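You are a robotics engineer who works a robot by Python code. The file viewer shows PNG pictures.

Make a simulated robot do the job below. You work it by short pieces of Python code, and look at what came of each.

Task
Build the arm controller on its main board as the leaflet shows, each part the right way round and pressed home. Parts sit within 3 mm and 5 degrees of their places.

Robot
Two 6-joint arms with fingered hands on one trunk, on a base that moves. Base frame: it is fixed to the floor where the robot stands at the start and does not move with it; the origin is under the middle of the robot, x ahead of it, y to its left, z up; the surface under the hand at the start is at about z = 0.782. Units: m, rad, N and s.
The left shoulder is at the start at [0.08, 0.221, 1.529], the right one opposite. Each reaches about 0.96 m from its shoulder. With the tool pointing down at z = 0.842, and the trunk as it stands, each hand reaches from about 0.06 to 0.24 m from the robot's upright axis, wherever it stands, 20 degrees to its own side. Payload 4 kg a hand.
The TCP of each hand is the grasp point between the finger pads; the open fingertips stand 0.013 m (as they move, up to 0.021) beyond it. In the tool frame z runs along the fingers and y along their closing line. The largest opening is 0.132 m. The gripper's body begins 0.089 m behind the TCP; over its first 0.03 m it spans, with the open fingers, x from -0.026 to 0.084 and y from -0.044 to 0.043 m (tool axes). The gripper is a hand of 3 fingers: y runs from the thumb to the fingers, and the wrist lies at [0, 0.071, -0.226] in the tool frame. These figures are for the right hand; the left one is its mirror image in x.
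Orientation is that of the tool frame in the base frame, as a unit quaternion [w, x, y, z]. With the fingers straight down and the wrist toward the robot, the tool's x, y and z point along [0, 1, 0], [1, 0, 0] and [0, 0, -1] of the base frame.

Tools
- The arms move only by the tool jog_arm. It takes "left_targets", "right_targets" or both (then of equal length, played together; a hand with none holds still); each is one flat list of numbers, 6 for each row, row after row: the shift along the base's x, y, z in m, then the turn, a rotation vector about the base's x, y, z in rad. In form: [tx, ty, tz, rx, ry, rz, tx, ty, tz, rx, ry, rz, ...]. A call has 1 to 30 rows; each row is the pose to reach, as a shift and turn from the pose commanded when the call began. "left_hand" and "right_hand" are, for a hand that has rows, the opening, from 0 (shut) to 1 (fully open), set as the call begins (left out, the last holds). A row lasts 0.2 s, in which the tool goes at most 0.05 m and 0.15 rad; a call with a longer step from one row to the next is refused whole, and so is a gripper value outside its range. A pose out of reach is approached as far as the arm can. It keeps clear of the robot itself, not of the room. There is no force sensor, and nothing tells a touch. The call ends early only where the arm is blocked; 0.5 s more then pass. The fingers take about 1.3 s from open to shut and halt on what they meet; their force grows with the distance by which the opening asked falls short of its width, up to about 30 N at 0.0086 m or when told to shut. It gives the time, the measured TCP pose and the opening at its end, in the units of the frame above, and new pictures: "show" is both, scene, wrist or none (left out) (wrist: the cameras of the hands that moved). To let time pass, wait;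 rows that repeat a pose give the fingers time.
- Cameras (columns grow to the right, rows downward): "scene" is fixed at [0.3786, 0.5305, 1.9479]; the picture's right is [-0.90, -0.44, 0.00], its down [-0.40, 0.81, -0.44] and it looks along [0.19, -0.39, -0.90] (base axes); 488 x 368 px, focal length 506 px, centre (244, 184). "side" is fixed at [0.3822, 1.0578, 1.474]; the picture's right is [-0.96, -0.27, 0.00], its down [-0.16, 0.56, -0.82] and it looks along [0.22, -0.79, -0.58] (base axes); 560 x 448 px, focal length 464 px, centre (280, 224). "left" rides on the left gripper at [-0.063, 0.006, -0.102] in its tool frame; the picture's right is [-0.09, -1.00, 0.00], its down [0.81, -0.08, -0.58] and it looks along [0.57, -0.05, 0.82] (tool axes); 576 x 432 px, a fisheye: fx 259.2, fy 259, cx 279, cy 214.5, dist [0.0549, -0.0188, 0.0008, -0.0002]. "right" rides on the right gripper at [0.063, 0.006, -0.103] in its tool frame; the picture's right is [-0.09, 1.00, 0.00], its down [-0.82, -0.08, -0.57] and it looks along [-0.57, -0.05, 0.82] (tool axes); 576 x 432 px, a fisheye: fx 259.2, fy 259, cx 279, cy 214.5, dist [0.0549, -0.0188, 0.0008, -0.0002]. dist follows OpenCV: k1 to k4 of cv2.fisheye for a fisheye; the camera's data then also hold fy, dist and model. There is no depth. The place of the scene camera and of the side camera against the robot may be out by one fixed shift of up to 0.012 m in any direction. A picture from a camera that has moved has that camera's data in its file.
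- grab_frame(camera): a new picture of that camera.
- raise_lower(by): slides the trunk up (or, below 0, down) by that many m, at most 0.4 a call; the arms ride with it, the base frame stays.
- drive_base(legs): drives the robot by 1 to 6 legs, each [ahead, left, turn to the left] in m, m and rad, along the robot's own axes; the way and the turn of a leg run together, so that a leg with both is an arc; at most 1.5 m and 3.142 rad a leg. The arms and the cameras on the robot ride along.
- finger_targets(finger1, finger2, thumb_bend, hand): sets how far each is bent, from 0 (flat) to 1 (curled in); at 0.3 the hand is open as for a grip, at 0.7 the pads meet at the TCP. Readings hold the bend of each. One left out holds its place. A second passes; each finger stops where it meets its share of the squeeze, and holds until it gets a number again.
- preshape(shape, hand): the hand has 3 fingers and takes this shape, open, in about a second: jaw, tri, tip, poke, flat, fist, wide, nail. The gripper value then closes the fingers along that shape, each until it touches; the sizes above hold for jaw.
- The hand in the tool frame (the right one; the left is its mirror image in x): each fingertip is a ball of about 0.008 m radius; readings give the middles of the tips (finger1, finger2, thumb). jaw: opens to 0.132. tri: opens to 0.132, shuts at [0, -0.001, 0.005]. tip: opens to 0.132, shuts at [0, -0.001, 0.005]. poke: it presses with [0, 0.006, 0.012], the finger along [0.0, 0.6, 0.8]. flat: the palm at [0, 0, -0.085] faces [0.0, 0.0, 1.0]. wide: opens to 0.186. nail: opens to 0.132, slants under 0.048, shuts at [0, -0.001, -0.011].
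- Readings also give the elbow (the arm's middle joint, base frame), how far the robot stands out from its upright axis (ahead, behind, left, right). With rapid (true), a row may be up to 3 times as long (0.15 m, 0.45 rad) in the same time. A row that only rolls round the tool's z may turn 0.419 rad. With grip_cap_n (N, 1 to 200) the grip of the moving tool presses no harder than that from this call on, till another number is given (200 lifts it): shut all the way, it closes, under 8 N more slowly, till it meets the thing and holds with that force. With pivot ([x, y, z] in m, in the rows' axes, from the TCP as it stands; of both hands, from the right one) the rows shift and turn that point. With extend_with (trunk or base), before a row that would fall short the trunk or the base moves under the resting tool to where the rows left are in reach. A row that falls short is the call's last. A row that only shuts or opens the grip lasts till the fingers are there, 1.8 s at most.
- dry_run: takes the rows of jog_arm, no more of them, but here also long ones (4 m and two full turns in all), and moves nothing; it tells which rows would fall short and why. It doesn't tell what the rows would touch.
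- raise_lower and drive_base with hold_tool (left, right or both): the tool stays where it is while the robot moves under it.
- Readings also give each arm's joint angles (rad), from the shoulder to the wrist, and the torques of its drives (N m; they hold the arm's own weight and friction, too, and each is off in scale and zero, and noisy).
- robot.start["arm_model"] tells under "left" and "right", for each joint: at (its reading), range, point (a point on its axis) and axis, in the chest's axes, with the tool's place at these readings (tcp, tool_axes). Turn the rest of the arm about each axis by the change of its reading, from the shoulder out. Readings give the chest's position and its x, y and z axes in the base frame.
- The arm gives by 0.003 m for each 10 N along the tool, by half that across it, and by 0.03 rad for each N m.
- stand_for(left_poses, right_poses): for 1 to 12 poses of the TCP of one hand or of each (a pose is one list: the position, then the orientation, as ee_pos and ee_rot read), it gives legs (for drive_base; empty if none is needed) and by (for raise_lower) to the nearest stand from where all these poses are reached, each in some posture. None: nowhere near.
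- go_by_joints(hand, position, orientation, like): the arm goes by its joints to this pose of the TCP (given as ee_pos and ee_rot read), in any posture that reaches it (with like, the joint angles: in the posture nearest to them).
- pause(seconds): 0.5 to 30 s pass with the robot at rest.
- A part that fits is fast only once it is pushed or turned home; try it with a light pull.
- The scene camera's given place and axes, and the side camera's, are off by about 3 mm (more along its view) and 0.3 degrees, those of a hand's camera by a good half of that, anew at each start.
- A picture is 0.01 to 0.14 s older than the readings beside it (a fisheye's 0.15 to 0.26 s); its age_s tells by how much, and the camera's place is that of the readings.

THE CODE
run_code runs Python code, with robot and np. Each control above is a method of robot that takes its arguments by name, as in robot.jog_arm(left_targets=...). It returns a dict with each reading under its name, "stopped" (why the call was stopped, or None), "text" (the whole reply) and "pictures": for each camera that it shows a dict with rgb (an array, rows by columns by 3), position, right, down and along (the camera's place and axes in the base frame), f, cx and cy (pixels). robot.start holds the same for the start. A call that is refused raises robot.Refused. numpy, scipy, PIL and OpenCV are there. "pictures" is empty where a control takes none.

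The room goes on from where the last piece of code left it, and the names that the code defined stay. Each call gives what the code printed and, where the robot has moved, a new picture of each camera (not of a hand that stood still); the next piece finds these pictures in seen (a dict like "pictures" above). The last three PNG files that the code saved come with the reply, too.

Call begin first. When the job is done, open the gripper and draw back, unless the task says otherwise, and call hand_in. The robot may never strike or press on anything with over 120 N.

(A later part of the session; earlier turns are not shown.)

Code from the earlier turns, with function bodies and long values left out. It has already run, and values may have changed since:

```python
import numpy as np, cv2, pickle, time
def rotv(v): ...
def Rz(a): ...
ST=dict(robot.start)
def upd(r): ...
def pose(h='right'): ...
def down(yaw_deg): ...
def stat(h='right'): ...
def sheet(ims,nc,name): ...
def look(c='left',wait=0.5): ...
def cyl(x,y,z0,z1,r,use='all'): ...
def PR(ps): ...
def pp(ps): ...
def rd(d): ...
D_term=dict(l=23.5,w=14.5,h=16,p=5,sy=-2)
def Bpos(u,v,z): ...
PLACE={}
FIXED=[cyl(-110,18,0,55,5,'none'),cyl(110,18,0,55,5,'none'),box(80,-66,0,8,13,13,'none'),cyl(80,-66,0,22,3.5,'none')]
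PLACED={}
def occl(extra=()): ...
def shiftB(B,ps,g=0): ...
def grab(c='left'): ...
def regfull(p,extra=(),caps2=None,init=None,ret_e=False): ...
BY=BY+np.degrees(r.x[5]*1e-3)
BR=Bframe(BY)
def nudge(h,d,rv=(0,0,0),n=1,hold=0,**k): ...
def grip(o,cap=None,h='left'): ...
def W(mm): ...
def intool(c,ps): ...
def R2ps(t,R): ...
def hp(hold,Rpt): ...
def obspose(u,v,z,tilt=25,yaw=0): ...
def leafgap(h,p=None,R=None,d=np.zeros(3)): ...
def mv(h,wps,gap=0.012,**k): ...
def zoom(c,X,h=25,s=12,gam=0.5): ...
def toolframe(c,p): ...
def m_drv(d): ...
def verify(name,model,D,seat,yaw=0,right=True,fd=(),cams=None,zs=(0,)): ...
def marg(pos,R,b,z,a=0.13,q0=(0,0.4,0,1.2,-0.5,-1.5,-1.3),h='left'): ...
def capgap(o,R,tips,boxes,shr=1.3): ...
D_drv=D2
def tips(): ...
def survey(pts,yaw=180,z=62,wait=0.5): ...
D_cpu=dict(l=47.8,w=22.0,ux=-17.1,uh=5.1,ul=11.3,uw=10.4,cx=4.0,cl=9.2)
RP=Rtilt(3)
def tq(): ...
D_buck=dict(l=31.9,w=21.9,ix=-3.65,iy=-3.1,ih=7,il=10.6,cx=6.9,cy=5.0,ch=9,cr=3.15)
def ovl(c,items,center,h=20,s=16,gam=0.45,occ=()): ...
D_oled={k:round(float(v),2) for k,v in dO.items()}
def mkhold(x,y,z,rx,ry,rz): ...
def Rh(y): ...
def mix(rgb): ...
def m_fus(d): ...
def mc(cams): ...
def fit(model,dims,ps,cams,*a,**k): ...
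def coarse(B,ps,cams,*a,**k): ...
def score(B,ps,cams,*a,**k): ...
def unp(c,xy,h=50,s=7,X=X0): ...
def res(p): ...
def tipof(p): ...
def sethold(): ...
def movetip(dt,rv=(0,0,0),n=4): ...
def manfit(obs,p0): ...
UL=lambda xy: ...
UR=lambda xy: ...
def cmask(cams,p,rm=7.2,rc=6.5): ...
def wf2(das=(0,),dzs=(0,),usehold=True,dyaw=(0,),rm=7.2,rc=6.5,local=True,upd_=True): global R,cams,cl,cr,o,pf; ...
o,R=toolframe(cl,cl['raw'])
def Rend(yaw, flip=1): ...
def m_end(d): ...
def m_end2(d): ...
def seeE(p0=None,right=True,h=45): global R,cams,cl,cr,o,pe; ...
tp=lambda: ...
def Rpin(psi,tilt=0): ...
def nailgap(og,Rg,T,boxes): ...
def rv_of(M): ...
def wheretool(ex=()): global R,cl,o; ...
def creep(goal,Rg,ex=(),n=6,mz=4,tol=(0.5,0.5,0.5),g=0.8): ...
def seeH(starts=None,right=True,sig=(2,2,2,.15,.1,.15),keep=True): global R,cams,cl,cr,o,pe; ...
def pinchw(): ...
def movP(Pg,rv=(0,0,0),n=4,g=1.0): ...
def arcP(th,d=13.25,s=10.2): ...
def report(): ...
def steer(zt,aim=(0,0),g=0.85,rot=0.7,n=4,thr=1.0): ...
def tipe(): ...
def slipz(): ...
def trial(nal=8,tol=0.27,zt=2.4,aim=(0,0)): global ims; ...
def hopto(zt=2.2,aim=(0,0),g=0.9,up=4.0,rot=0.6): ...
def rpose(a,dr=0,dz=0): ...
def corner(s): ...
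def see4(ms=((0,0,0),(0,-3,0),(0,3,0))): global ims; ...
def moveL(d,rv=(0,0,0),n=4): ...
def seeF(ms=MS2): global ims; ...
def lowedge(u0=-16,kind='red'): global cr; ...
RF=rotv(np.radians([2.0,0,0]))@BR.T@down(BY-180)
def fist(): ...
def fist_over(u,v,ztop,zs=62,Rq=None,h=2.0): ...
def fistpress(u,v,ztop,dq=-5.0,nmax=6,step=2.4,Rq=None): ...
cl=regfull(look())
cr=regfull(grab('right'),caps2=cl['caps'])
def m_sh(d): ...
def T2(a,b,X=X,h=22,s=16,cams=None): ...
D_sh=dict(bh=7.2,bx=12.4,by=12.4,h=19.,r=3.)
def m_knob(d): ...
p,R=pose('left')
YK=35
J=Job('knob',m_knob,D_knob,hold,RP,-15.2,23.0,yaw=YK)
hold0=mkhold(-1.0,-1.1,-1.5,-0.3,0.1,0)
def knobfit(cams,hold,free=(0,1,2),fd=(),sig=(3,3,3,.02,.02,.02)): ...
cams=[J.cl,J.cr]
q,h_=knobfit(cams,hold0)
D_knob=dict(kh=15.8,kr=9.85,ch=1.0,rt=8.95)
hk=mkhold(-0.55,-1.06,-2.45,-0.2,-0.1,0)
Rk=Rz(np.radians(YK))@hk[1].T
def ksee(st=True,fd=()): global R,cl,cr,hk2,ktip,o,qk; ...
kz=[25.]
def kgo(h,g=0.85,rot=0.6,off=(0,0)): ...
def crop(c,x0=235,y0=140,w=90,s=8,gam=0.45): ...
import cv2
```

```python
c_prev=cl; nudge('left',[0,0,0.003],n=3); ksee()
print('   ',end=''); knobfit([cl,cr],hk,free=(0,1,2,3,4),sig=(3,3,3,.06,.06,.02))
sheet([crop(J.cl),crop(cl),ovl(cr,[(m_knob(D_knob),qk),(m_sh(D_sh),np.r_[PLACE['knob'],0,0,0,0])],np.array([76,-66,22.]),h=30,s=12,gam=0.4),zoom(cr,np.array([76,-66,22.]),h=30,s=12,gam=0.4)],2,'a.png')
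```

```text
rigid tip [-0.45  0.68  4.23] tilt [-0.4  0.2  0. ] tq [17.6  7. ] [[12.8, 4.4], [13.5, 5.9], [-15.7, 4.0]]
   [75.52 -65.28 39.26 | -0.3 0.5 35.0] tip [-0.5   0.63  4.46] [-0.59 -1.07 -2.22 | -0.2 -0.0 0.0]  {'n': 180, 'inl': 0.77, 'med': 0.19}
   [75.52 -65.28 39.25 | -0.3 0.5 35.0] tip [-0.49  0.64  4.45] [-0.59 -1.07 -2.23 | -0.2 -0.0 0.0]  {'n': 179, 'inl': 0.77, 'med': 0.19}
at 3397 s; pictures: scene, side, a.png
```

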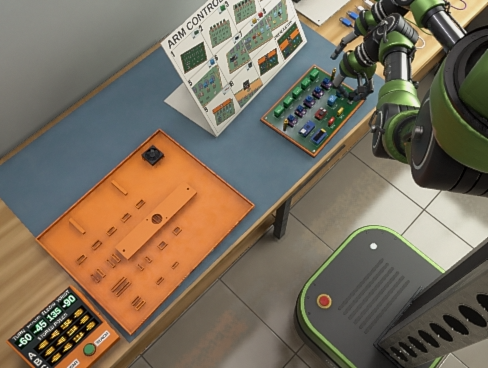

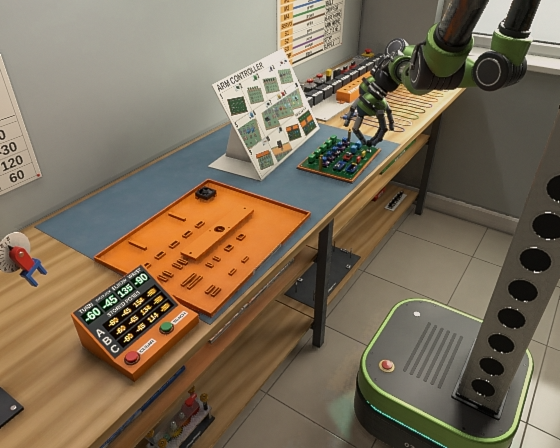

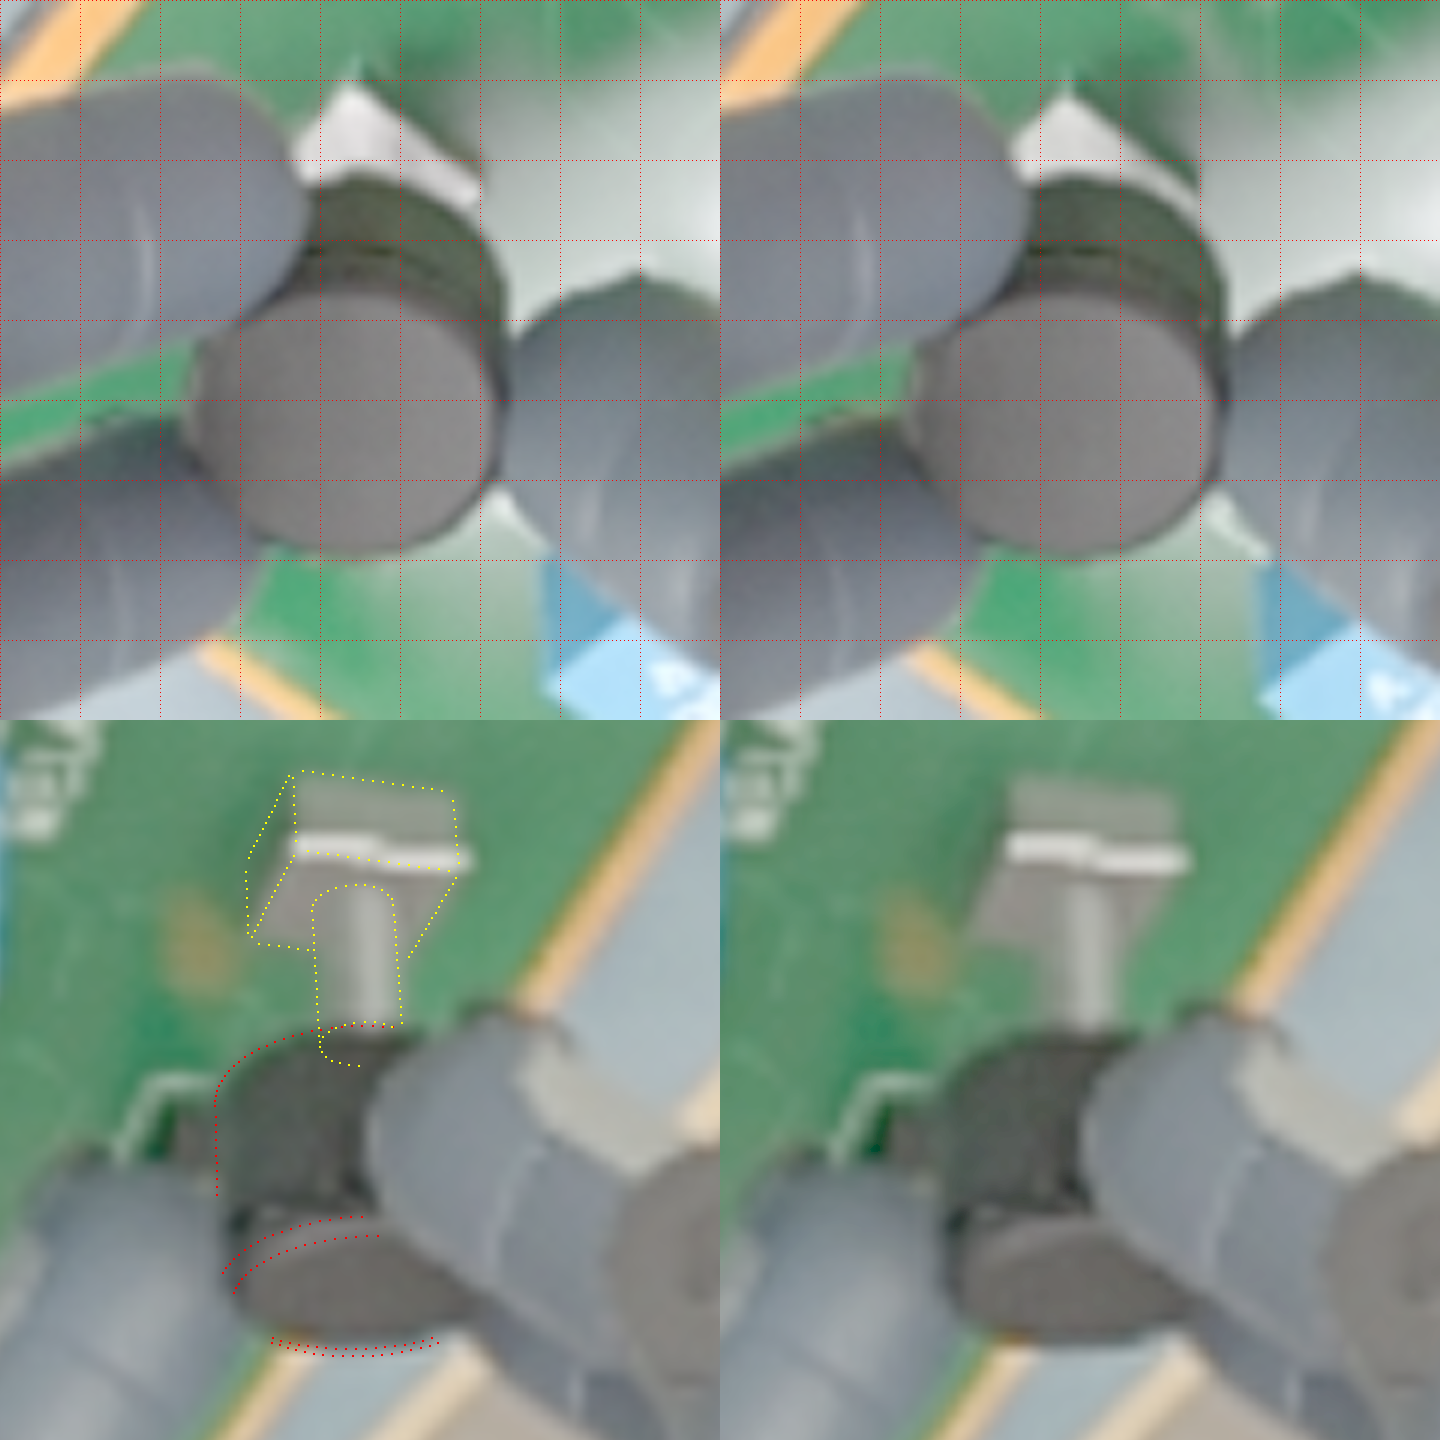

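```python
hk=mkhold(-0.58,-1.07,-2.3,-0.2,-0.1,0); Rk=Rz(np.radians(YK))@hk[1].T
KS=dict(cum=np.zeros(3),obs=[])
def kobs(st=False):
    ksee(st); KS['obs'].append(ktip-KS['cum']); e=np.mean(KS['obs'][-5:],0)+KS['cum']-np.r_[PLACE['knob'],19]; print('      est',e.round(2)); return e
def kcmd(h,off=(0,0),step=1.0):
    e=np.mean(KS['obs'][-5:],0)+KS['cum']; d=np.r_[np.array(PLACE['knob'])+off,19+h]-e; KS['cum']=KS['cum']+d
    nudge('left',BR@d/1000,n=max(2,int(abs(d[2])/step)))
PLACE['knob']=(76.05,-66.1)
kobs(); kcmd(5.5); kobs(); kcmd(4.3); kobs(); kcmd(3.5); kobs()
```

```text
rigid tip [-0.59  0.7   4.32] tilt [-0.4  0.2  0. ] tq [17.8  7.1] [[12.8, 4.4], [13.5, 5.9], [-15.7, 4.0]]
      est [-0.59  0.7   4.32]
rigid tip [-0.87  0.44  6.35] tilt [-0.4  0.2  0. ] tq [17.5  7.1] [[12.8, 4.4], [13.5, 5.9], [-15.7, 4.0]]
      est [-0.43  0.22  5.93]
rigid tip [-0.14  0.24  4.87] tilt [-0.4  0.2  0. ] tq [17.7  7.1] [[12.8, 4.4], [13.5, 5.9], [-15.7, 4.0]]
      est [-0.05  0.08  4.49]
rigid tip [0.07 0.44 3.95] tilt [-0.4  0.2  0. ] tq [17.6  7.3] [[12.8, 4.4], [13.5, 5.9], [-15.7, 4.0]]
      est [0.02 0.11 3.61]
at 3401 s; pictures: scene, side
```

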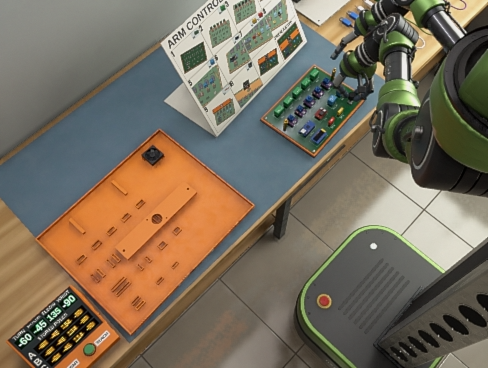

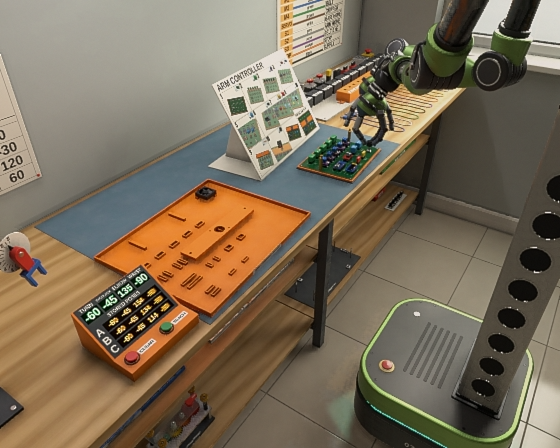

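```python
ims=[crop(cl,s=5)]
for h in(2.0,0.5,-1.0):
    kcmd(h,off=(0.1,-0.15)); kobs(True); ims.append(crop(cl,s=5))
    if abs(hp_z:=(RP.T@hk2[0])[2]+2.3)>1.0: break
sheet(ims+[ims[0]*0]*(4-len(ims)),4,'a.png')
```

```text
rigid tip [ 0.29 -0.88  2.04] tilt [-0.4  0.2  0. ] tq [17.7  7.2] [[12.8, 4.4], [13.5, 5.9], [-15.7, 4.0]]
   [76.37 -66.92 36.95 | -0.2 0.4 35.0] tip [ 0.27 -0.93  2.15] [-0.62 -1.11 -2.19 | -0.2 -0.1 0.0]  {'n': 186, 'inl': 0.82, 'med': 0.2}
      est [ 0.14 -0.3   2.01]
rigid tip [ 0.57 -0.61  1.22] tilt [-0.4  0.2  0. ] tq [17.6  7. ] [[12.8, 4.4], [13.5, 5.9], [-15.7, 4.0]]
   [76.64 -66.70 36.15 | -0.2 0.4 35.0] tip [ 0.52 -0.72  1.35] [-0.66 -1.14 -2.17 | -0.2 -0.0 0.0]  {'n': 185, 'inl': 0.8, 'med': 0.18}
      est [ 0.11 -0.19  0.79]
rigid tip [ 0.3  -0.56 -1.45] tilt [-0.4  0.2  0. ] tq [17.1  7.3] [[12.8, 4.4], [13.4, 4.7], [-15.7, 4.0]]
   [76.39 -66.62 33.58 | 0.0 0.2 35.0] tip [ 0.29 -0.55 -1.22] [-0.63 -1.13 -2.07 | 0.1 -0.3 0.0]  {'n': 176, 'inl': 0.77, 'med': 0.2}
      est [ 0.23 -0.27 -1.05]
at 3404 s; pictures: scene, left, side, a.png
```

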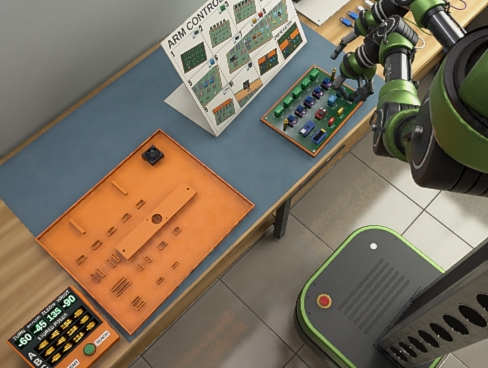

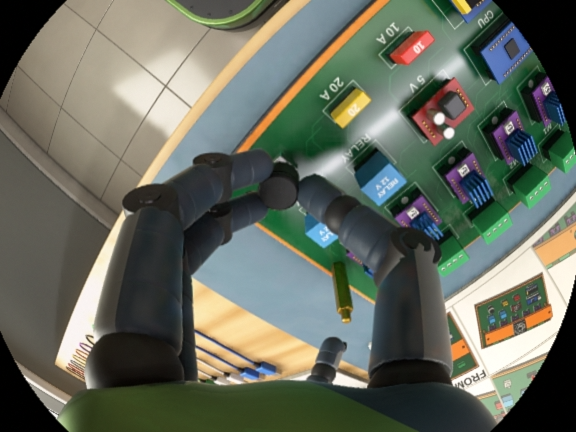

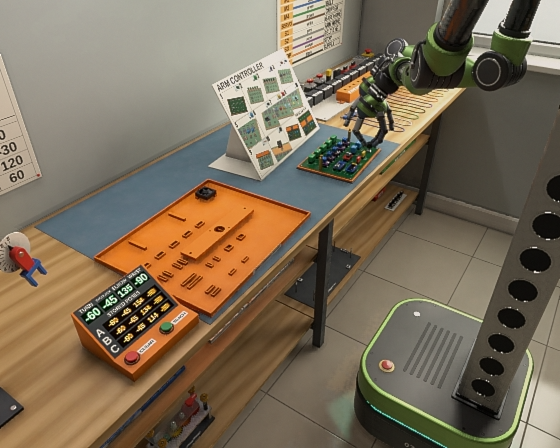

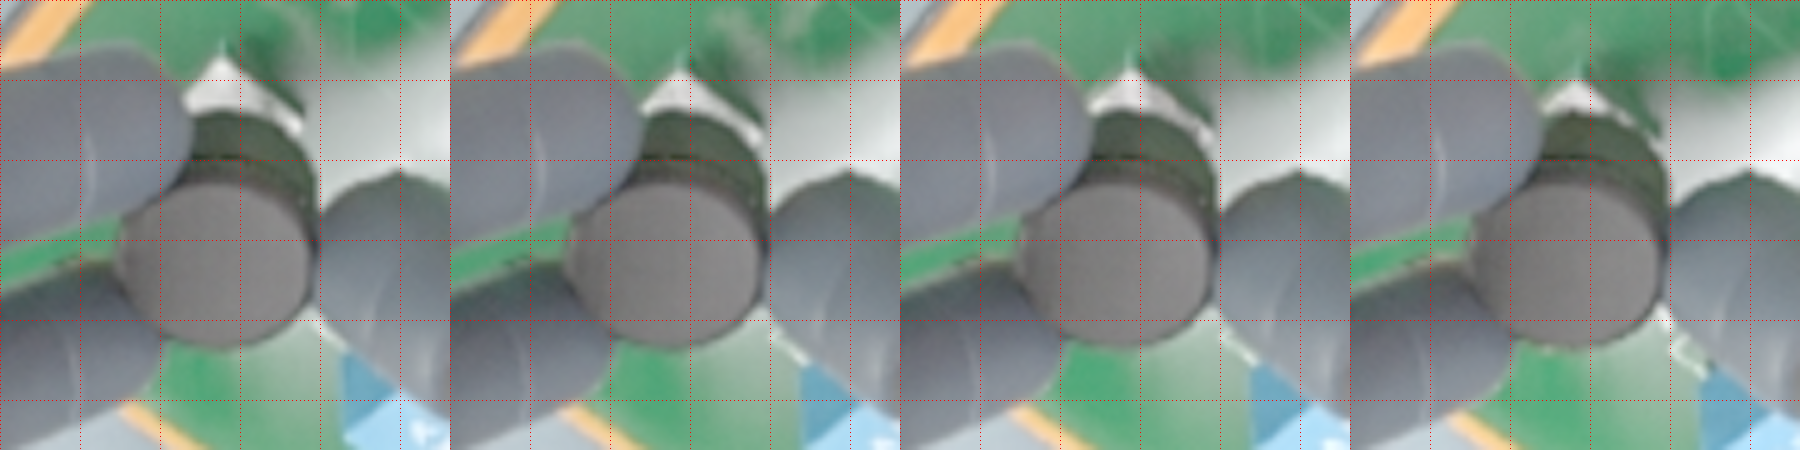

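```python
ims=[]
for h in(-3,-5,-7):
    kcmd(h,off=(0.2,-0.35)); kobs(True); ims.append(crop(cl,s=5))
    print('      gaps',capgap(o,R,ST['left_fingertips'],[b for b in occl() if np.hypot(b['c'][0]-76,b['c'][1]+66)>1]))
    if abs((RP.T@hk2[0])[2]+2.2)>0.8 or ktip[2]-19-h>1.5: break
sheet(ims+[zoom(cr,np.array([76,-66,18.]),h=45,s=5,gam=0.45)]+[ims[0]*0]*(3-len(ims)),4,'a.png')
```

```text
rigid tip [ 0.44 -0.33 -3.02] tilt [-0.4  0.2  0. ] tq [17.8  7.1] [[12.8, 4.4], [13.4, 4.7], [-15.7, 4.0]]
   [76.53 -66.46 32.05 | 0.1 1.0 35.0] tip [ 0.24 -0.49 -2.74] [-0.68 -1.17 -2.03 | 0.1 0.5 0.0]  {'n': 174, 'inl': 0.75, 'med': 0.19}
      est [ 0.31 -0.42 -3.01]
      gaps [33.6 25.9  9.4]
rigid tip [-0.1  -0.62 -4.85] tilt [-0.4  0.2  0. ] tq [17.5  6.8] [[12.8, 4.4], [13.4, 4.7], [-15.7, 4.0]]
   [76.04 -66.67 30.20 | 0.0 -0.7 35.0] tip [ 0.14 -0.46 -4.6 ] [-0.58 -1.13 -2.05 | 0.0 -1.1 0.0]  {'n': 180, 'inl': 0.79, 'med': 0.21}
      est [ 0.19 -0.55 -4.99]
      gaps [32.8 25.9  9.1]
rigid tip [ 0.18 -0.35 -6.76] tilt [-0.4  0.2  0. ] tq [17.5  6.9] [[12.8, 4.4], [13.4, 4.7], [-15.7, 4.0]]
   [76.31 -66.46 28.29 | -0.1 0.4 35.0] tip [ 0.18 -0.43 -6.51] [-0.63 -1.18 -2.05 | -0.1 -0.1 0.0]  {'n': 172, 'inl': 0.75, 'med': 0.2}
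      est [ 0.21 -0.32 -6.91]
      gaps [32.7 25.5  8. ]
at 3408 s; pictures: scene, left, side, a.png
```

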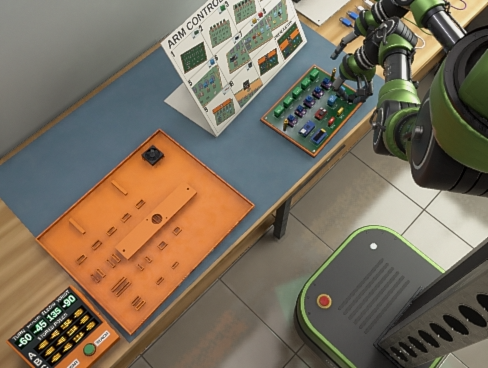

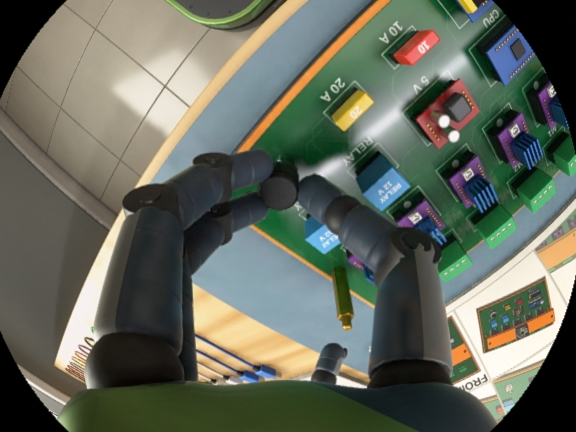

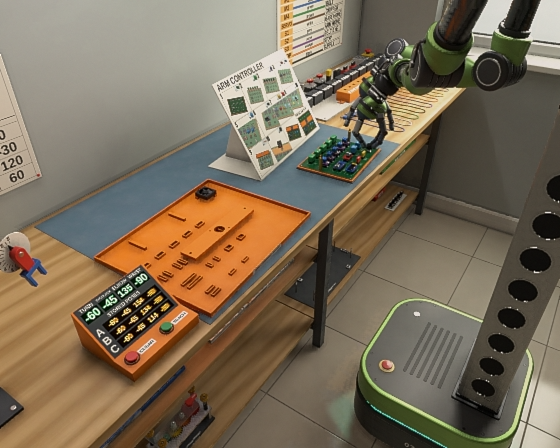

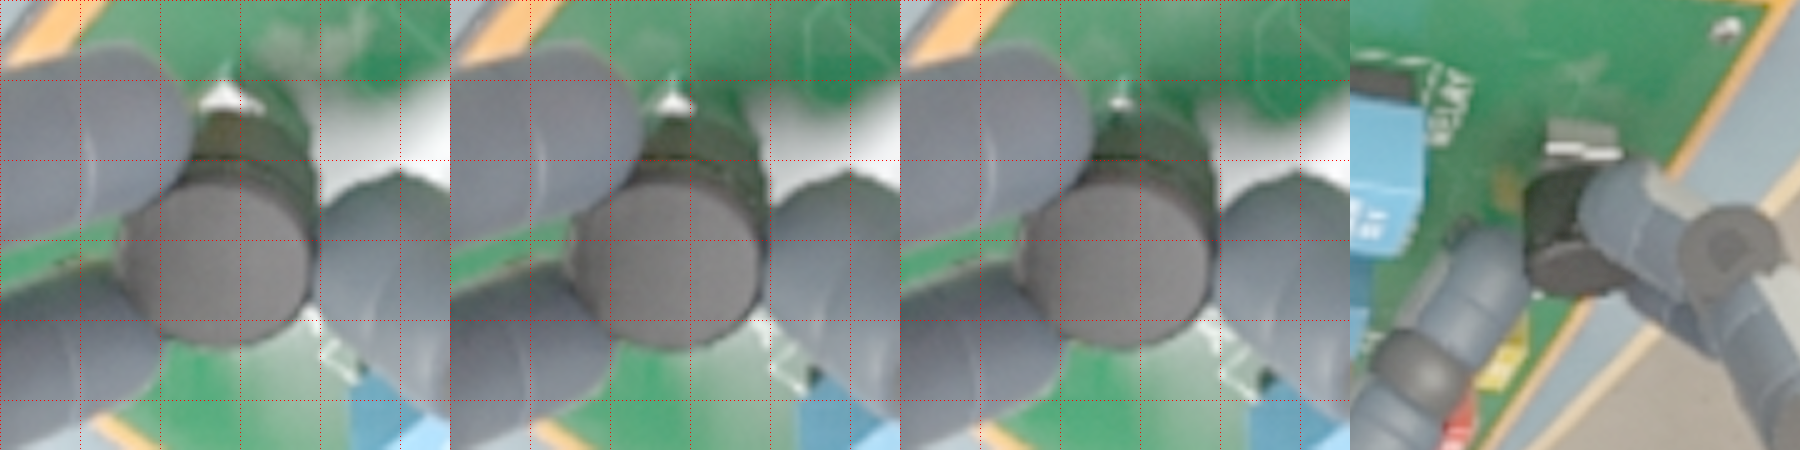

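```python
kcmd(-8.3,off=(0.2,-0.35)); kobs(True)
grip(W(19),5); upd(robot.pause(seconds=0.8)); print(tips())
nudge('left',[0,0,0.024],n=6)
grip(W(60),200)
mv('left',[(Bpos(90,-66,62),BR@RF)],step=0.015,astep=0.07)
PLACE['knob']=(76.2,-66.3)
cl=regfull(look(),shiftB(m_knob(D_knob),np.r_[PLACE['knob'],25,0,0,0],2)); cr=regfull(grab('right'),shiftB(m_knob(D_knob),np.r_[PLACE['knob'],25,0,0,0],2),caps2=cl['caps'])
keepF=list(FIXED); FIXED[:]=[b for b in FIXED if np.hypot(b['c'][0]-76,b['c'][1]+66)>1]
p=coarse(m_knob(D_knob),np.r_[PLACE['knob'],25,0,0,0],[cl,cr],1,0.5,zs=(-4,-3,-2,-1,0,1,2),occ=occl())
q,d,inf=fit(m_knob,D_knob,p,[cl,cr],free=(0,1,2,3,4),sig=(2,2,3,.03,.03,.03),fd=('kh','kr','rt'),occ=occl(),srchs=(1.5,1.2,1)); print(pp(q),rd(d),inf)
sheet([ovl(c,[(m_knob(d),q)],np.array([76,-66,16.]),h=30,s=12,gam=0.45) for c in(cl,cr)],2,'a.png')
```

```text
rigid tip [ 0.35 -0.04 -8.48] tilt [-0.4  0.2  0. ] tq [17.9  7.1] [[12.8, 4.4], [13.4, 4.7], [-15.7, 4.0]]
   [76.39 -66.19 26.73 | -0.1 0.7 35.0] tip [ 0.19 -0.22 -8.07] [-0.73 -1.15 -1.89 | -0.1 0.2 0.0]  {'n': 174, 'inl': 0.75, 'med': 0.21}
      est [ 0.18 -0.28 -8.41]
[[16.8, 5.6], [17.2, 4.9], [-18.8, 5.6]]
[76.27 -65.98 24.07 | 0.2 0.4 0.0] {'kh': 15.85, 'kr': 9.88, 'ch': 1.0, 'rt': 8.87} {'n': 400, 'inl': 0.72, 'med': 0.21}
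at 3416 s; pictures: scene, left, side, a.png
```

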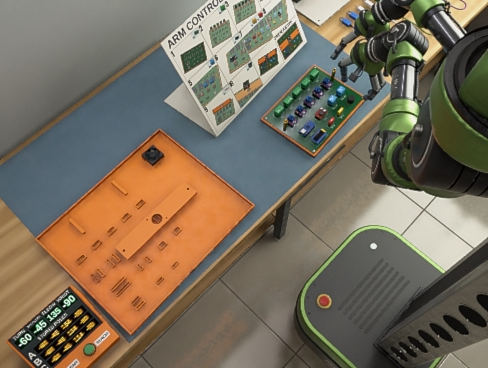

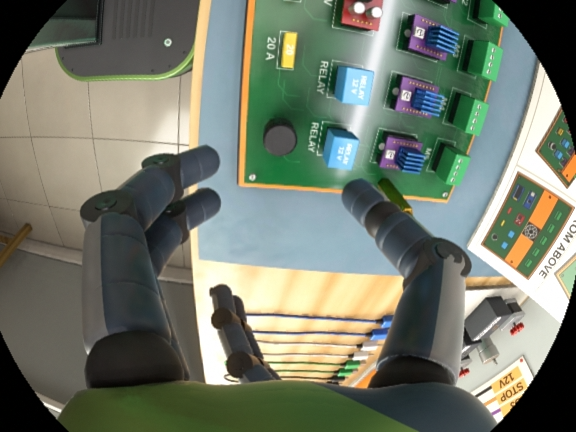

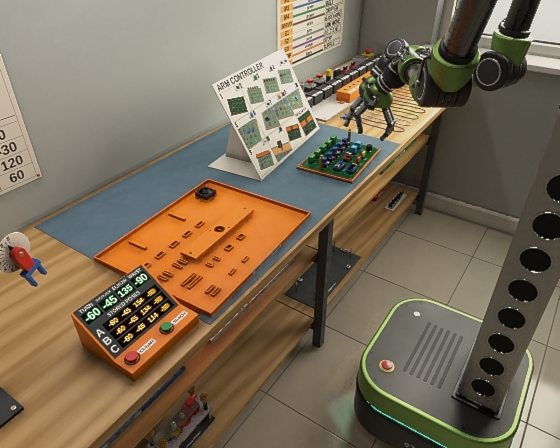

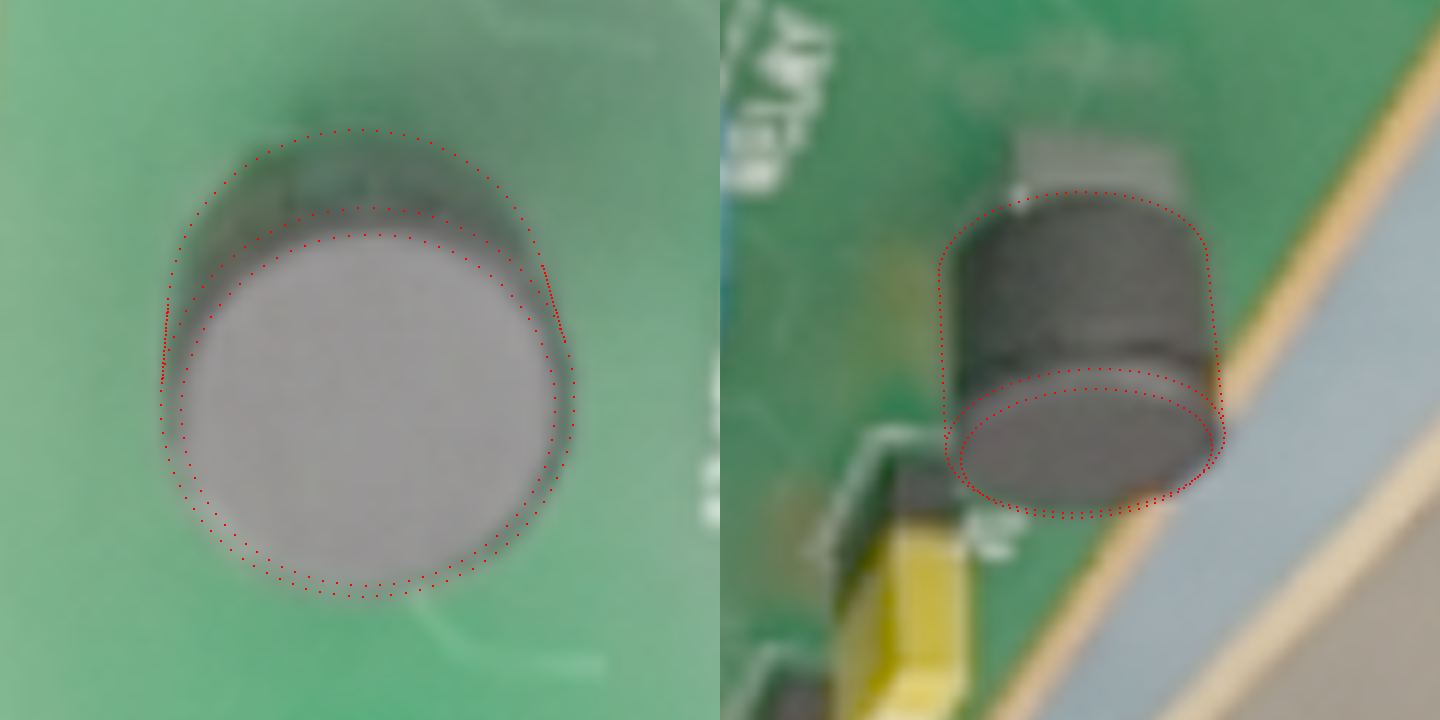

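```python
PLACE['knob']=(76.2,-66.05)
fist(); fistpress(76.2,-66.05,24,dq=-5)
grip(W(60),200)
mv('left',[(Bpos(90,-66,62),BR@RF)],step=0.015,astep=0.07)
ex=shiftB(m_knob(D_knob),np.r_[PLACE['knob'],24,0,0,0],2)
cl=regfull(look(),ex); cr=regfull(grab('right'),ex,caps2=cl['caps'])
p=coarse(m_knob(D_knob),np.r_[PLACE['knob'],24,0,0,0],[cl,cr],1,0.5,zs=(-3,-2,-1,0,1),occ=occl())
q,d,inf=fit(m_knob,D_knob,p,[cl,cr],free=(0,1,2,3,4),sig=(2,2,3,.03,.03,.03),fd=('kh','kr','rt'),occ=occl(),srchs=(1.5,1.2,1)); print(pp(q),rd(d),inf)
sheet([ovl(c,[(m_knob(d),q)],np.array([76,-66,16.]),h=30,s=12,gam=0.45) for c in(cl,cr)],2,'a.png')
```

```text
at [ 78.  -64.5  46.8] err [-1.2 -0.2 -8.6] [0.4 0.1 0.1] [[1.6, 2.5], [-1.2, 3.1], [1.6, -0.1]]
  at [ 77.1 -64.   39.9] err [-0.3 -0.7 -1.7] [0.4 0.1 0.1] [[1.6, 2.5], [-1.2, 3.1], [1.6, -0.1]]
  at [ 77.2 -64.9  38.3] err [-0.4  0.2 -0.1] [0.4 0.1 0.1] [[1.6, 2.5], [-1.2, 3.1], [1.6, -0.1]]
    push 2.4 [ 76.9 -65.3  37.2] [-1.4 -0.6]
    push 4.8 [ 77.1 -65.1  36.9] [-2.2 -2.4]
    push 7.2 [ 77.2 -65.4  36.6] [-4.1 -3.4]
    push 9.6 [ 77.7 -64.9  36.3] [-5.6 -4.8]
    push 12.0 [ 77.9 -64.6  36. ] [-7.  -6.2]
[75.88 -66.07 24.24 | 0.4 -0.1 0.0] {'kh': 15.37, 'kr': 9.92, 'ch': 1.0, 'rt': 8.69} {'n': 382, 'inl': 0.72, 'med': 0.16}
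at 3438 s; pictures: scene, side, a.png
```

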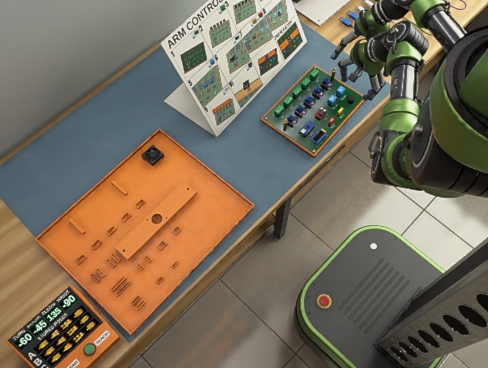

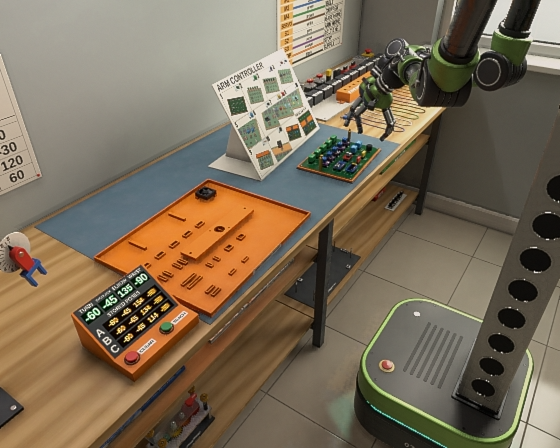

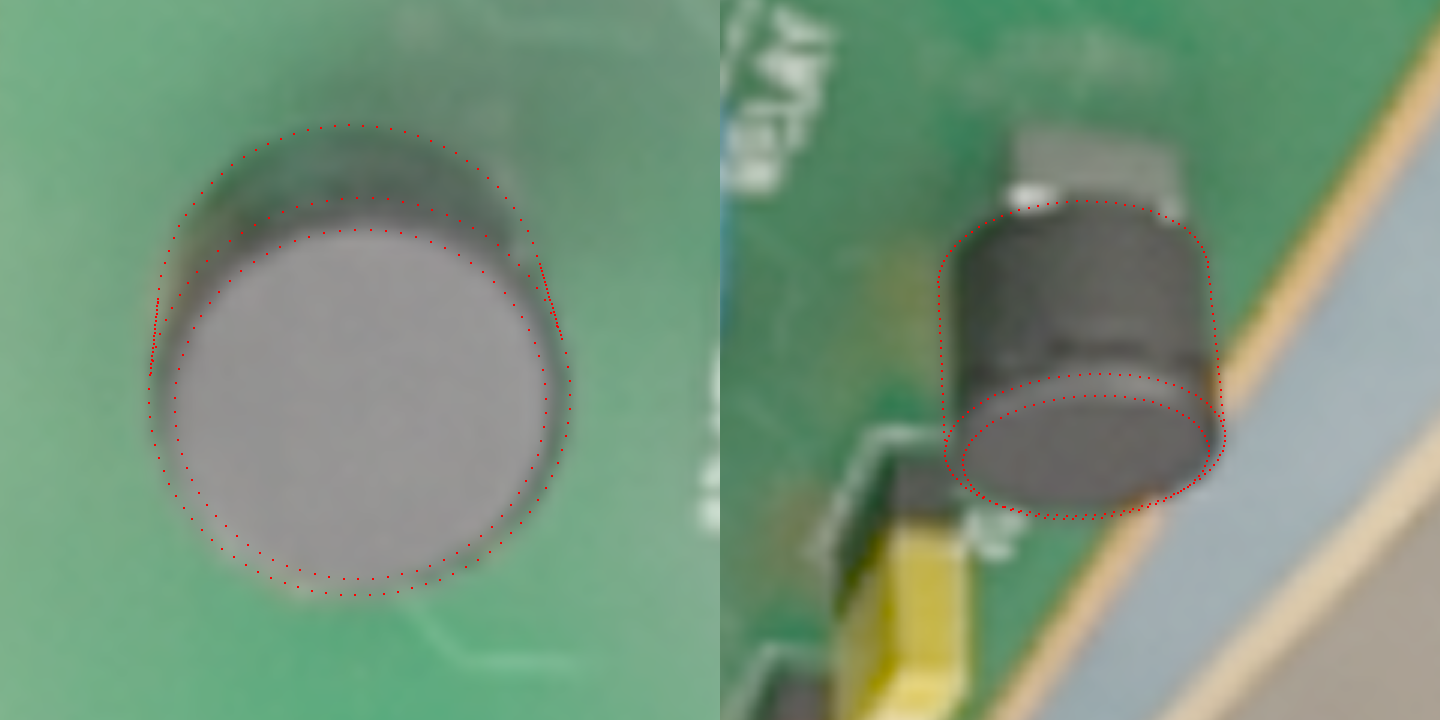

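```python
PLACE['knob']=(76.0,-66.05); YK=45; Rk=Rz(np.radians(YK))@RP.T
og=np.r_[PLACE['knob'],24.2]-Rk@np.array([-0.6,1.8,1.0])
grip(W(20),200)
mv('left',[(Bpos(og[0],og[1],55),BR@Rk)],step=0.015,astep=0.07)
ex=shiftB(m_knob(D_knob),np.r_[PLACE['knob'],24.2,0,0,0],1.5)
creep(og+[0,0,19],Rk,ex,n=4,mz=8,tol=(0.7,0.7,1.5)); creep(og+[0,0,8],Rk,ex,n=4,mz=6,tol=(0.7,0.7,1.5)); creep(og,Rk,ex,n=5,mz=4,tol=(0.6,0.6,0.8))
print(capgap(o,R,ST['left_fingertips'],occl()))
```

```text
at [ 77.2 -63.8  54.7] err [ -2.   -0.6 -10.6] [-0.1  0.1  0.1] [[16.5, 4.7], [17.6, 4.8], [-19.5, 3.6]]
  at [ 75.4 -64.3  46.1] err [-0.3  0.  -2. ] [-0.1  0.1  0.2] [[16.5, 4.7], [17.6, 4.8], [-19.5, 3.6]]
  at [ 75.5 -63.8  44.4] err [-0.4 -0.5 -0.3] [-0.1  0.1  0.2] [[16.5, 4.7], [17.6, 4.8], [-19.5, 3.6]]
  at [ 75.2 -64.2  44.4] err [ -0.1  -0.1 -11.3] [-0.1  0.1  0.2] [[16.5, 4.7], [17.6, 4.8], [-19.5, 3.6]]
  at [ 75.5 -64.6  38.2] err [-0.4  0.3 -5.1] [-0.1  0.   0.2] [[16.5, 4.7], [17.6, 4.8], [-19.5, 3.6]]
  at [ 74.5 -64.1  35. ] err [ 0.6 -0.2 -1.9] [-0.1  0.1  0.2] [[16.5, 4.7], [17.6, 4.8], [-19.5, 3.6]]
  at [ 74.8 -64.7  33.7] err [ 0.3  0.4 -0.6] [-0.1  0.1  0.2] [[16.5, 4.7], [17.6, 4.8], [-19.5, 3.6]]
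  at [ 74.9 -64.7  33.7] err [ 0.2  0.3 -8.6] [-0.1  0.1  0.2] [[16.5, 4.7], [17.6, 4.8], [-19.5, 3.6]]
  at [ 75.3 -63.5  30.2] err [-0.2 -0.9 -5.1] [-0.1  0.1  0.2] [[16.5, 4.7], [17.6, 4.8], [-19.5, 3.6]]
  at [ 74.9 -65.   26. ] err [ 0.2  0.7 -0.9] [-0.1  0.1  0.2] [[16.5, 4.7], [17.6, 4.8], [-19.5, 3.6]]
  at [ 75.2 -64.8  25.1] err [-0.1  0.5  0. ] [-0.1  0.1  0.2] [[16.5, 4.7], [17.6, 4.8], [-19.5, 3.6]]
[38.  25.3  5.9]
at 3458 s; pictures: scene, left, side
```

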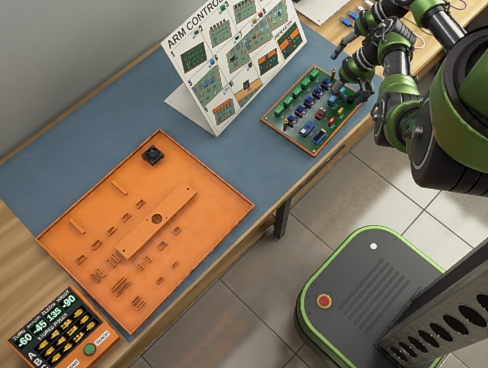

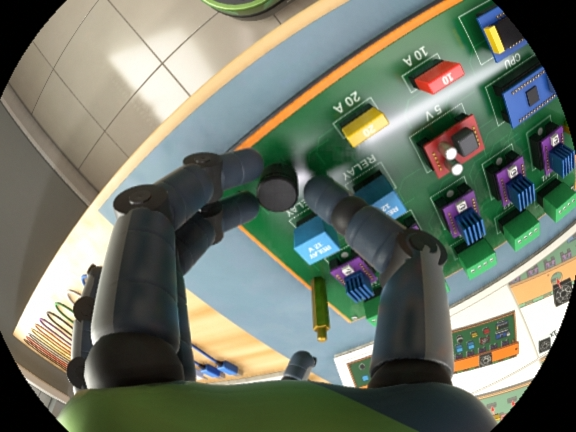

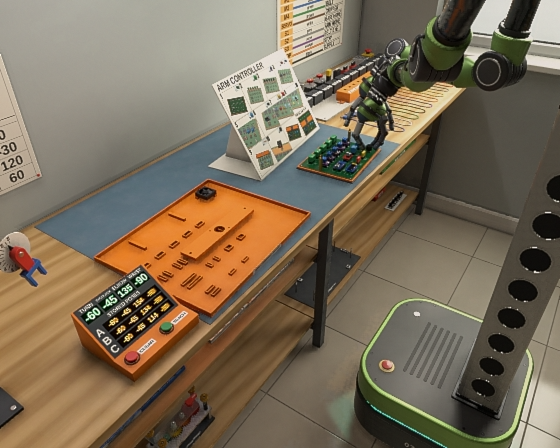

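```python
def kstate():
    global cl,cr
    wheretool(ex); cr=regfull(grab('right'),ex,caps2=cl['caps'])
    p=coarse(m_knob(D_knob),np.r_[PLACE['knob'],24.2,0,0,0],[cl,cr],0.5,0.5,zs=(0,1,2,3),occ=occl())
    q,d,inf=fit(m_knob,D_knob,p,[cl,cr],free=(0,1,2),occ=occl(),srchs=(1.5,1.2,1)); print('tool',o.round(1),'knob',pp(q),inf,tq().round(1),tips())
grip(W(8),2); upd(robot.pause(seconds=1.5)); kstate()
for i in range(2):
    nudge('left',[0,0,0.0015],n=2); kstate()
grip(W(19),5); upd(robot.pause(seconds=0.8)); kstate()
nudge('left',[0,0,0.024],n=6)
```

```text
tool [ 75.1 -64.7  25.1] knob [76.08 -66.14 24.41 | 0.0 0.0 0.0] {'n': 215, 'inl': 0.69, 'med': 0.3} [18.4  6.9] [[13.4, 4.4], [15.3, 5.8], [-15.5, 4.1]]
tool [ 75.2 -64.4  26. ] knob [76.02 -66.11 24.44 | 0.0 0.0 0.0] {'n': 210, 'inl': 0.73, 'med': 0.25} [19.5  7.9] [[13.4, 4.4], [15.3, 5.8], [-15.5, 4.1]]
tool [ 74.9 -64.4  27.9] knob [75.95 -66.18 24.51 | 0.0 0.0 0.0] {'n': 202, 'inl': 0.7, 'med': 0.24} [18.   7.1] [[13.4, 4.4], [15.3, 5.8], [-15.5, 4.1]]
tool [ 74.7 -64.7  28.3] knob [75.98 -66.00 24.41 | 0.0 0.0 0.0] {'n': 303, 'inl': 0.71, 'med': 0.24} [18.1  6.9] [[16.7, 5.2], [18.6, 5.5], [-18.2, 4.7]]
at 3468 s; pictures: scene, left, side
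```

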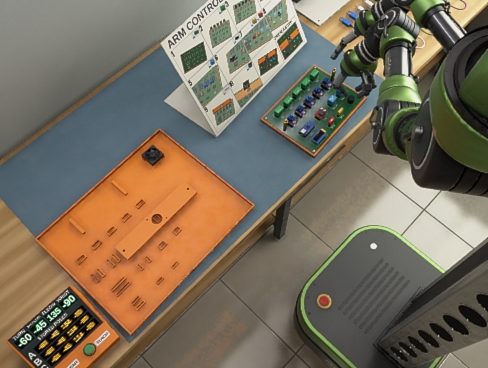

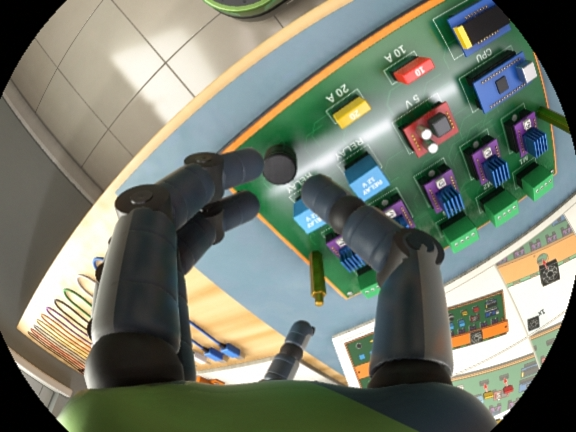

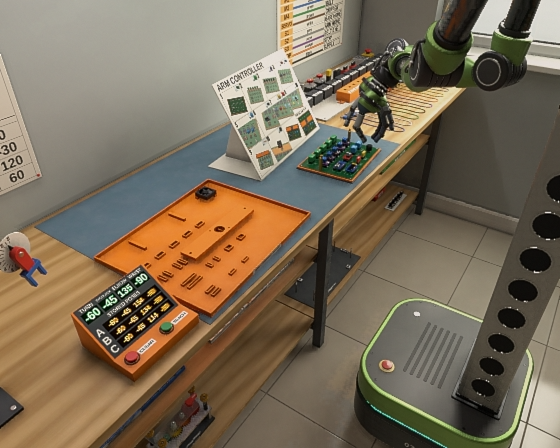

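```python
PLACED['knob']=shiftB([cyl(0,0,-15.8,0,9.9)],np.r_[PLACE['knob'],24.2,0,0,0]); FIXED[:]=keepF
print(PLACED['knob']); print(rd(D_drv)); print(rd(D_term)); print(rd(D_cpu)); print(rd(D_oled)); print(rd(D_buck))
for k in('d2','t2','cpu','oled','buck'): print(k,[(np.round(b['c'],1).tolist(),np.round(b['h'],1).tolist()) for b in PLACED[k]])
```

```text
[{'c': array([ 76.  , -66.05,  16.3 ]), 'h': array([9.9, 9.9, 7.9]), 'use': 'none', 'cyl': True}]
{'w': 21.85, 'l': 27.7, 't': 1.6, 'hy': 3.3, 'hh': 13.45, 'hw': 12.95, 'hl': 13.85, 'py': -10.2, 'ph': 2.5, 'pw': 6.1, 'pl': 8.8, 'pn': 20.3, 'hb': 5.0, 'ft': 1.25}
{'l': 23.0, 'w': 14.4, 'h': 16.1, 'p': 5.0, 'sy': -2.05}
{'l': 47.8, 'w': 22.0, 'ux': -17.5, 'uh': 6.5, 'ul': 11.7, 'uw': 10.4, 'cx': 4.0, 'cl': 9.2}
{'l': 42.0, 'w': 24.0, 'gx': -1.16, 'gh': 4.05, 'gl': 36.26, 'gw': 13.09, 'yx': 18.7, 'yl': 4.17, 'yh': 4.45}
{'l': 31.75, 'w': 21.9, 'ix': -3.9, 'iy': -2.85, 'ih': 7.9, 'il': 10.4, 'cx': 7.15, 'cy': 5.0, 'ch': 8.9, 'cr': 3.2}
d2 [([0.0, 18.0, 11.8], [11.0, 14.0, 0.8]), ([0.0, 21.4, 19.4], [6.5, 7.0, 6.8])]
t2 [([0.0, 62.1, 16.0], [11.5, 7.2, 8.0])]
cpu [([-72.0, -28.1, 11.8], [23.9, 11.0, 0.8]), ([-89.5, -28.1, 15.8], [5.8, 5.2, 3.2]), ([-68.0, -28.1, 13.1], [4.6, 4.6, 0.5]), ([-72.0, -36.7, 6.6], [19.1, 1.3, 4.4]), ([-72.0, -19.5, 6.6], [19.1, 1.3, 4.4])]
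oled [([-72.0, -67.2, 11.8], [21.0, 12.0, 0.8]), ([-73.2, -67.2, 14.6], [18.1, 6.5, 2.0]), ([-53.3, -67.2, 14.8], [2.1, 6.5, 2.2]), ([-72.0, -75.2, 6.6], [10.2, 1.3, 4.4]), ([-72.0, -59.2, 6.6], [10.2, 1.3, 4.4])]
buck [([-10.0, -28.1, 11.8], [15.9, 11.0, 0.8]), ([-13.9, -31.0, 16.6], [5.2, 5.2, 4.0]), ([-2.8, -33.1, 17.0], [3.2, 3.2, 4.4]), ([-2.8, -23.1, 17.0], [3.2, 3.2, 4.4]), ([-23.0, -28.1, 6.6], [1.3, 6.2, 4.4]), ([3.0, -28.1, 6.6], [1.3, 6.2, 4.4])]
at 3468 s; pictures: none, as the robot has not moved
```

```python
mv('left',[(Bpos(76,-66,78),BR@RF)],step=0.015,astep=0.07); grip(W(90),200)
p,Rr=pose('right'); pr,Rr2=obspose(330,-50,190,14,10); mv('right',[(p*[1,1,0]+[0,0,0.905],Rr),(pr*[1,1,0]+[0,0,0.905],Rr2)]); stat()
pts=[(110,30),(70,30),(30,30),(-10,30),(-50,30),(-90,30),(-130,30),(-130,-45),(-85,-45),(-40,-45),(5,-45),(50,-45)]
print([round(leafgap('left',Bpos(u,v,78),down(BY-180)),3) for u,v in pts])
print([round(marg(Bpos(u,v,78),down(BY-180),0.018,1.48)[0],2) for u,v in pts])
```

```text
right [ 0.4436 -0.5013  0.9056] yaw 176.3 z [ 0.0148  0.2424 -0.9701] w 0.1317 q [ 0.588 -0.028  0.     1.777  0.654 -1.41   2.405] chest [0.1292, -0.0285, 1.4785] t 3473.9
[np.float64(0.095), np.float64(0.094), np.float64(0.093), np.float64(0.093), np.float64(0.092), np.float64(0.091), np.float64(0.09), np.float64(0.155), np.float64(0.156), np.float64(0.157), np.float64(0.158), np.float64(0.159)]
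[0.67, 0.91, 0.86, 0.78, 0.71, 0.63, 0.54, 0.65, 0.74, 0.81, 0.8, 0.8]
at 3474 s; pictures: scene, right, left, side
```

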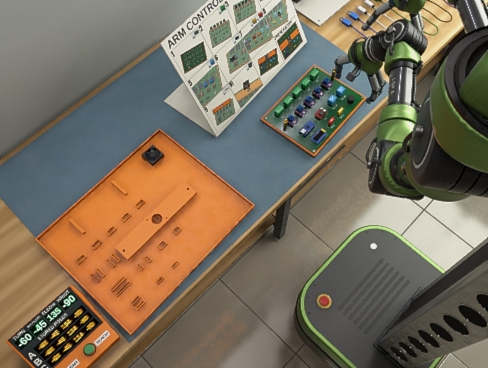

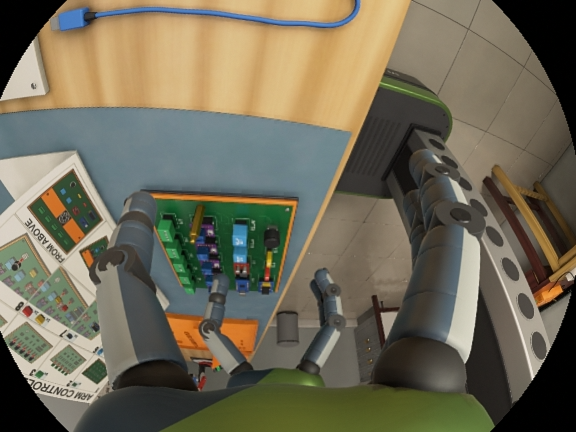

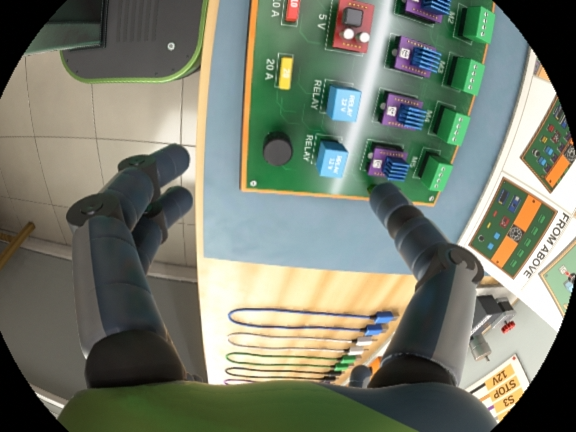

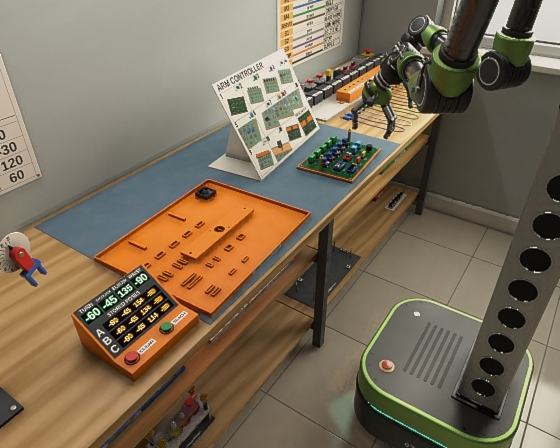

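```python
SV=survey(pts,z=76)
def near(u,v,n=4): return sorted(SV,key=lambda c:abs(c['position'][0]-(u-45))+0.6*abs(c['position'][1]-v))[:n]
RES={}
for i in range(5): RES['d%d'%i]=verify('d%d'%i,m_drv,D_drv,12.6,cams=near(*PLACE['d%d'%i]))[0]
```

```text
VERIFY d0 off [-0.02 -0.29 0.10 | -1.1 -0.0 0.2] {'n': 1319, 'inl': 0.75, 'med': 0.2} sc 0.71 
VERIFY d1 off [0.01 0.19 0.03 | 1.1 0.0 0.3] {'n': 1342, 'inl': 0.75, 'med': 0.21} sc 0.71 
VERIFY d2 off [0.06 0.06 -0.07 | 0.7 0.0 -0.8] {'n': 1366, 'inl': 0.76, 'med': 0.22} sc 0.71 
VERIFY d3 off [0.02 -0.20 0.08 | -0.6 -0.0 0.0] {'n': 1373, 'inl': 0.79, 'med': 0.21} sc 0.74 
VERIFY d4 off [0.06 0.42 0.18 | 2.9 -0.4 0.7] {'n': 1378, 'inl': 0.74, 'med': 0.24} sc 0.68
at 3495 s; pictures: scene, left, side
```

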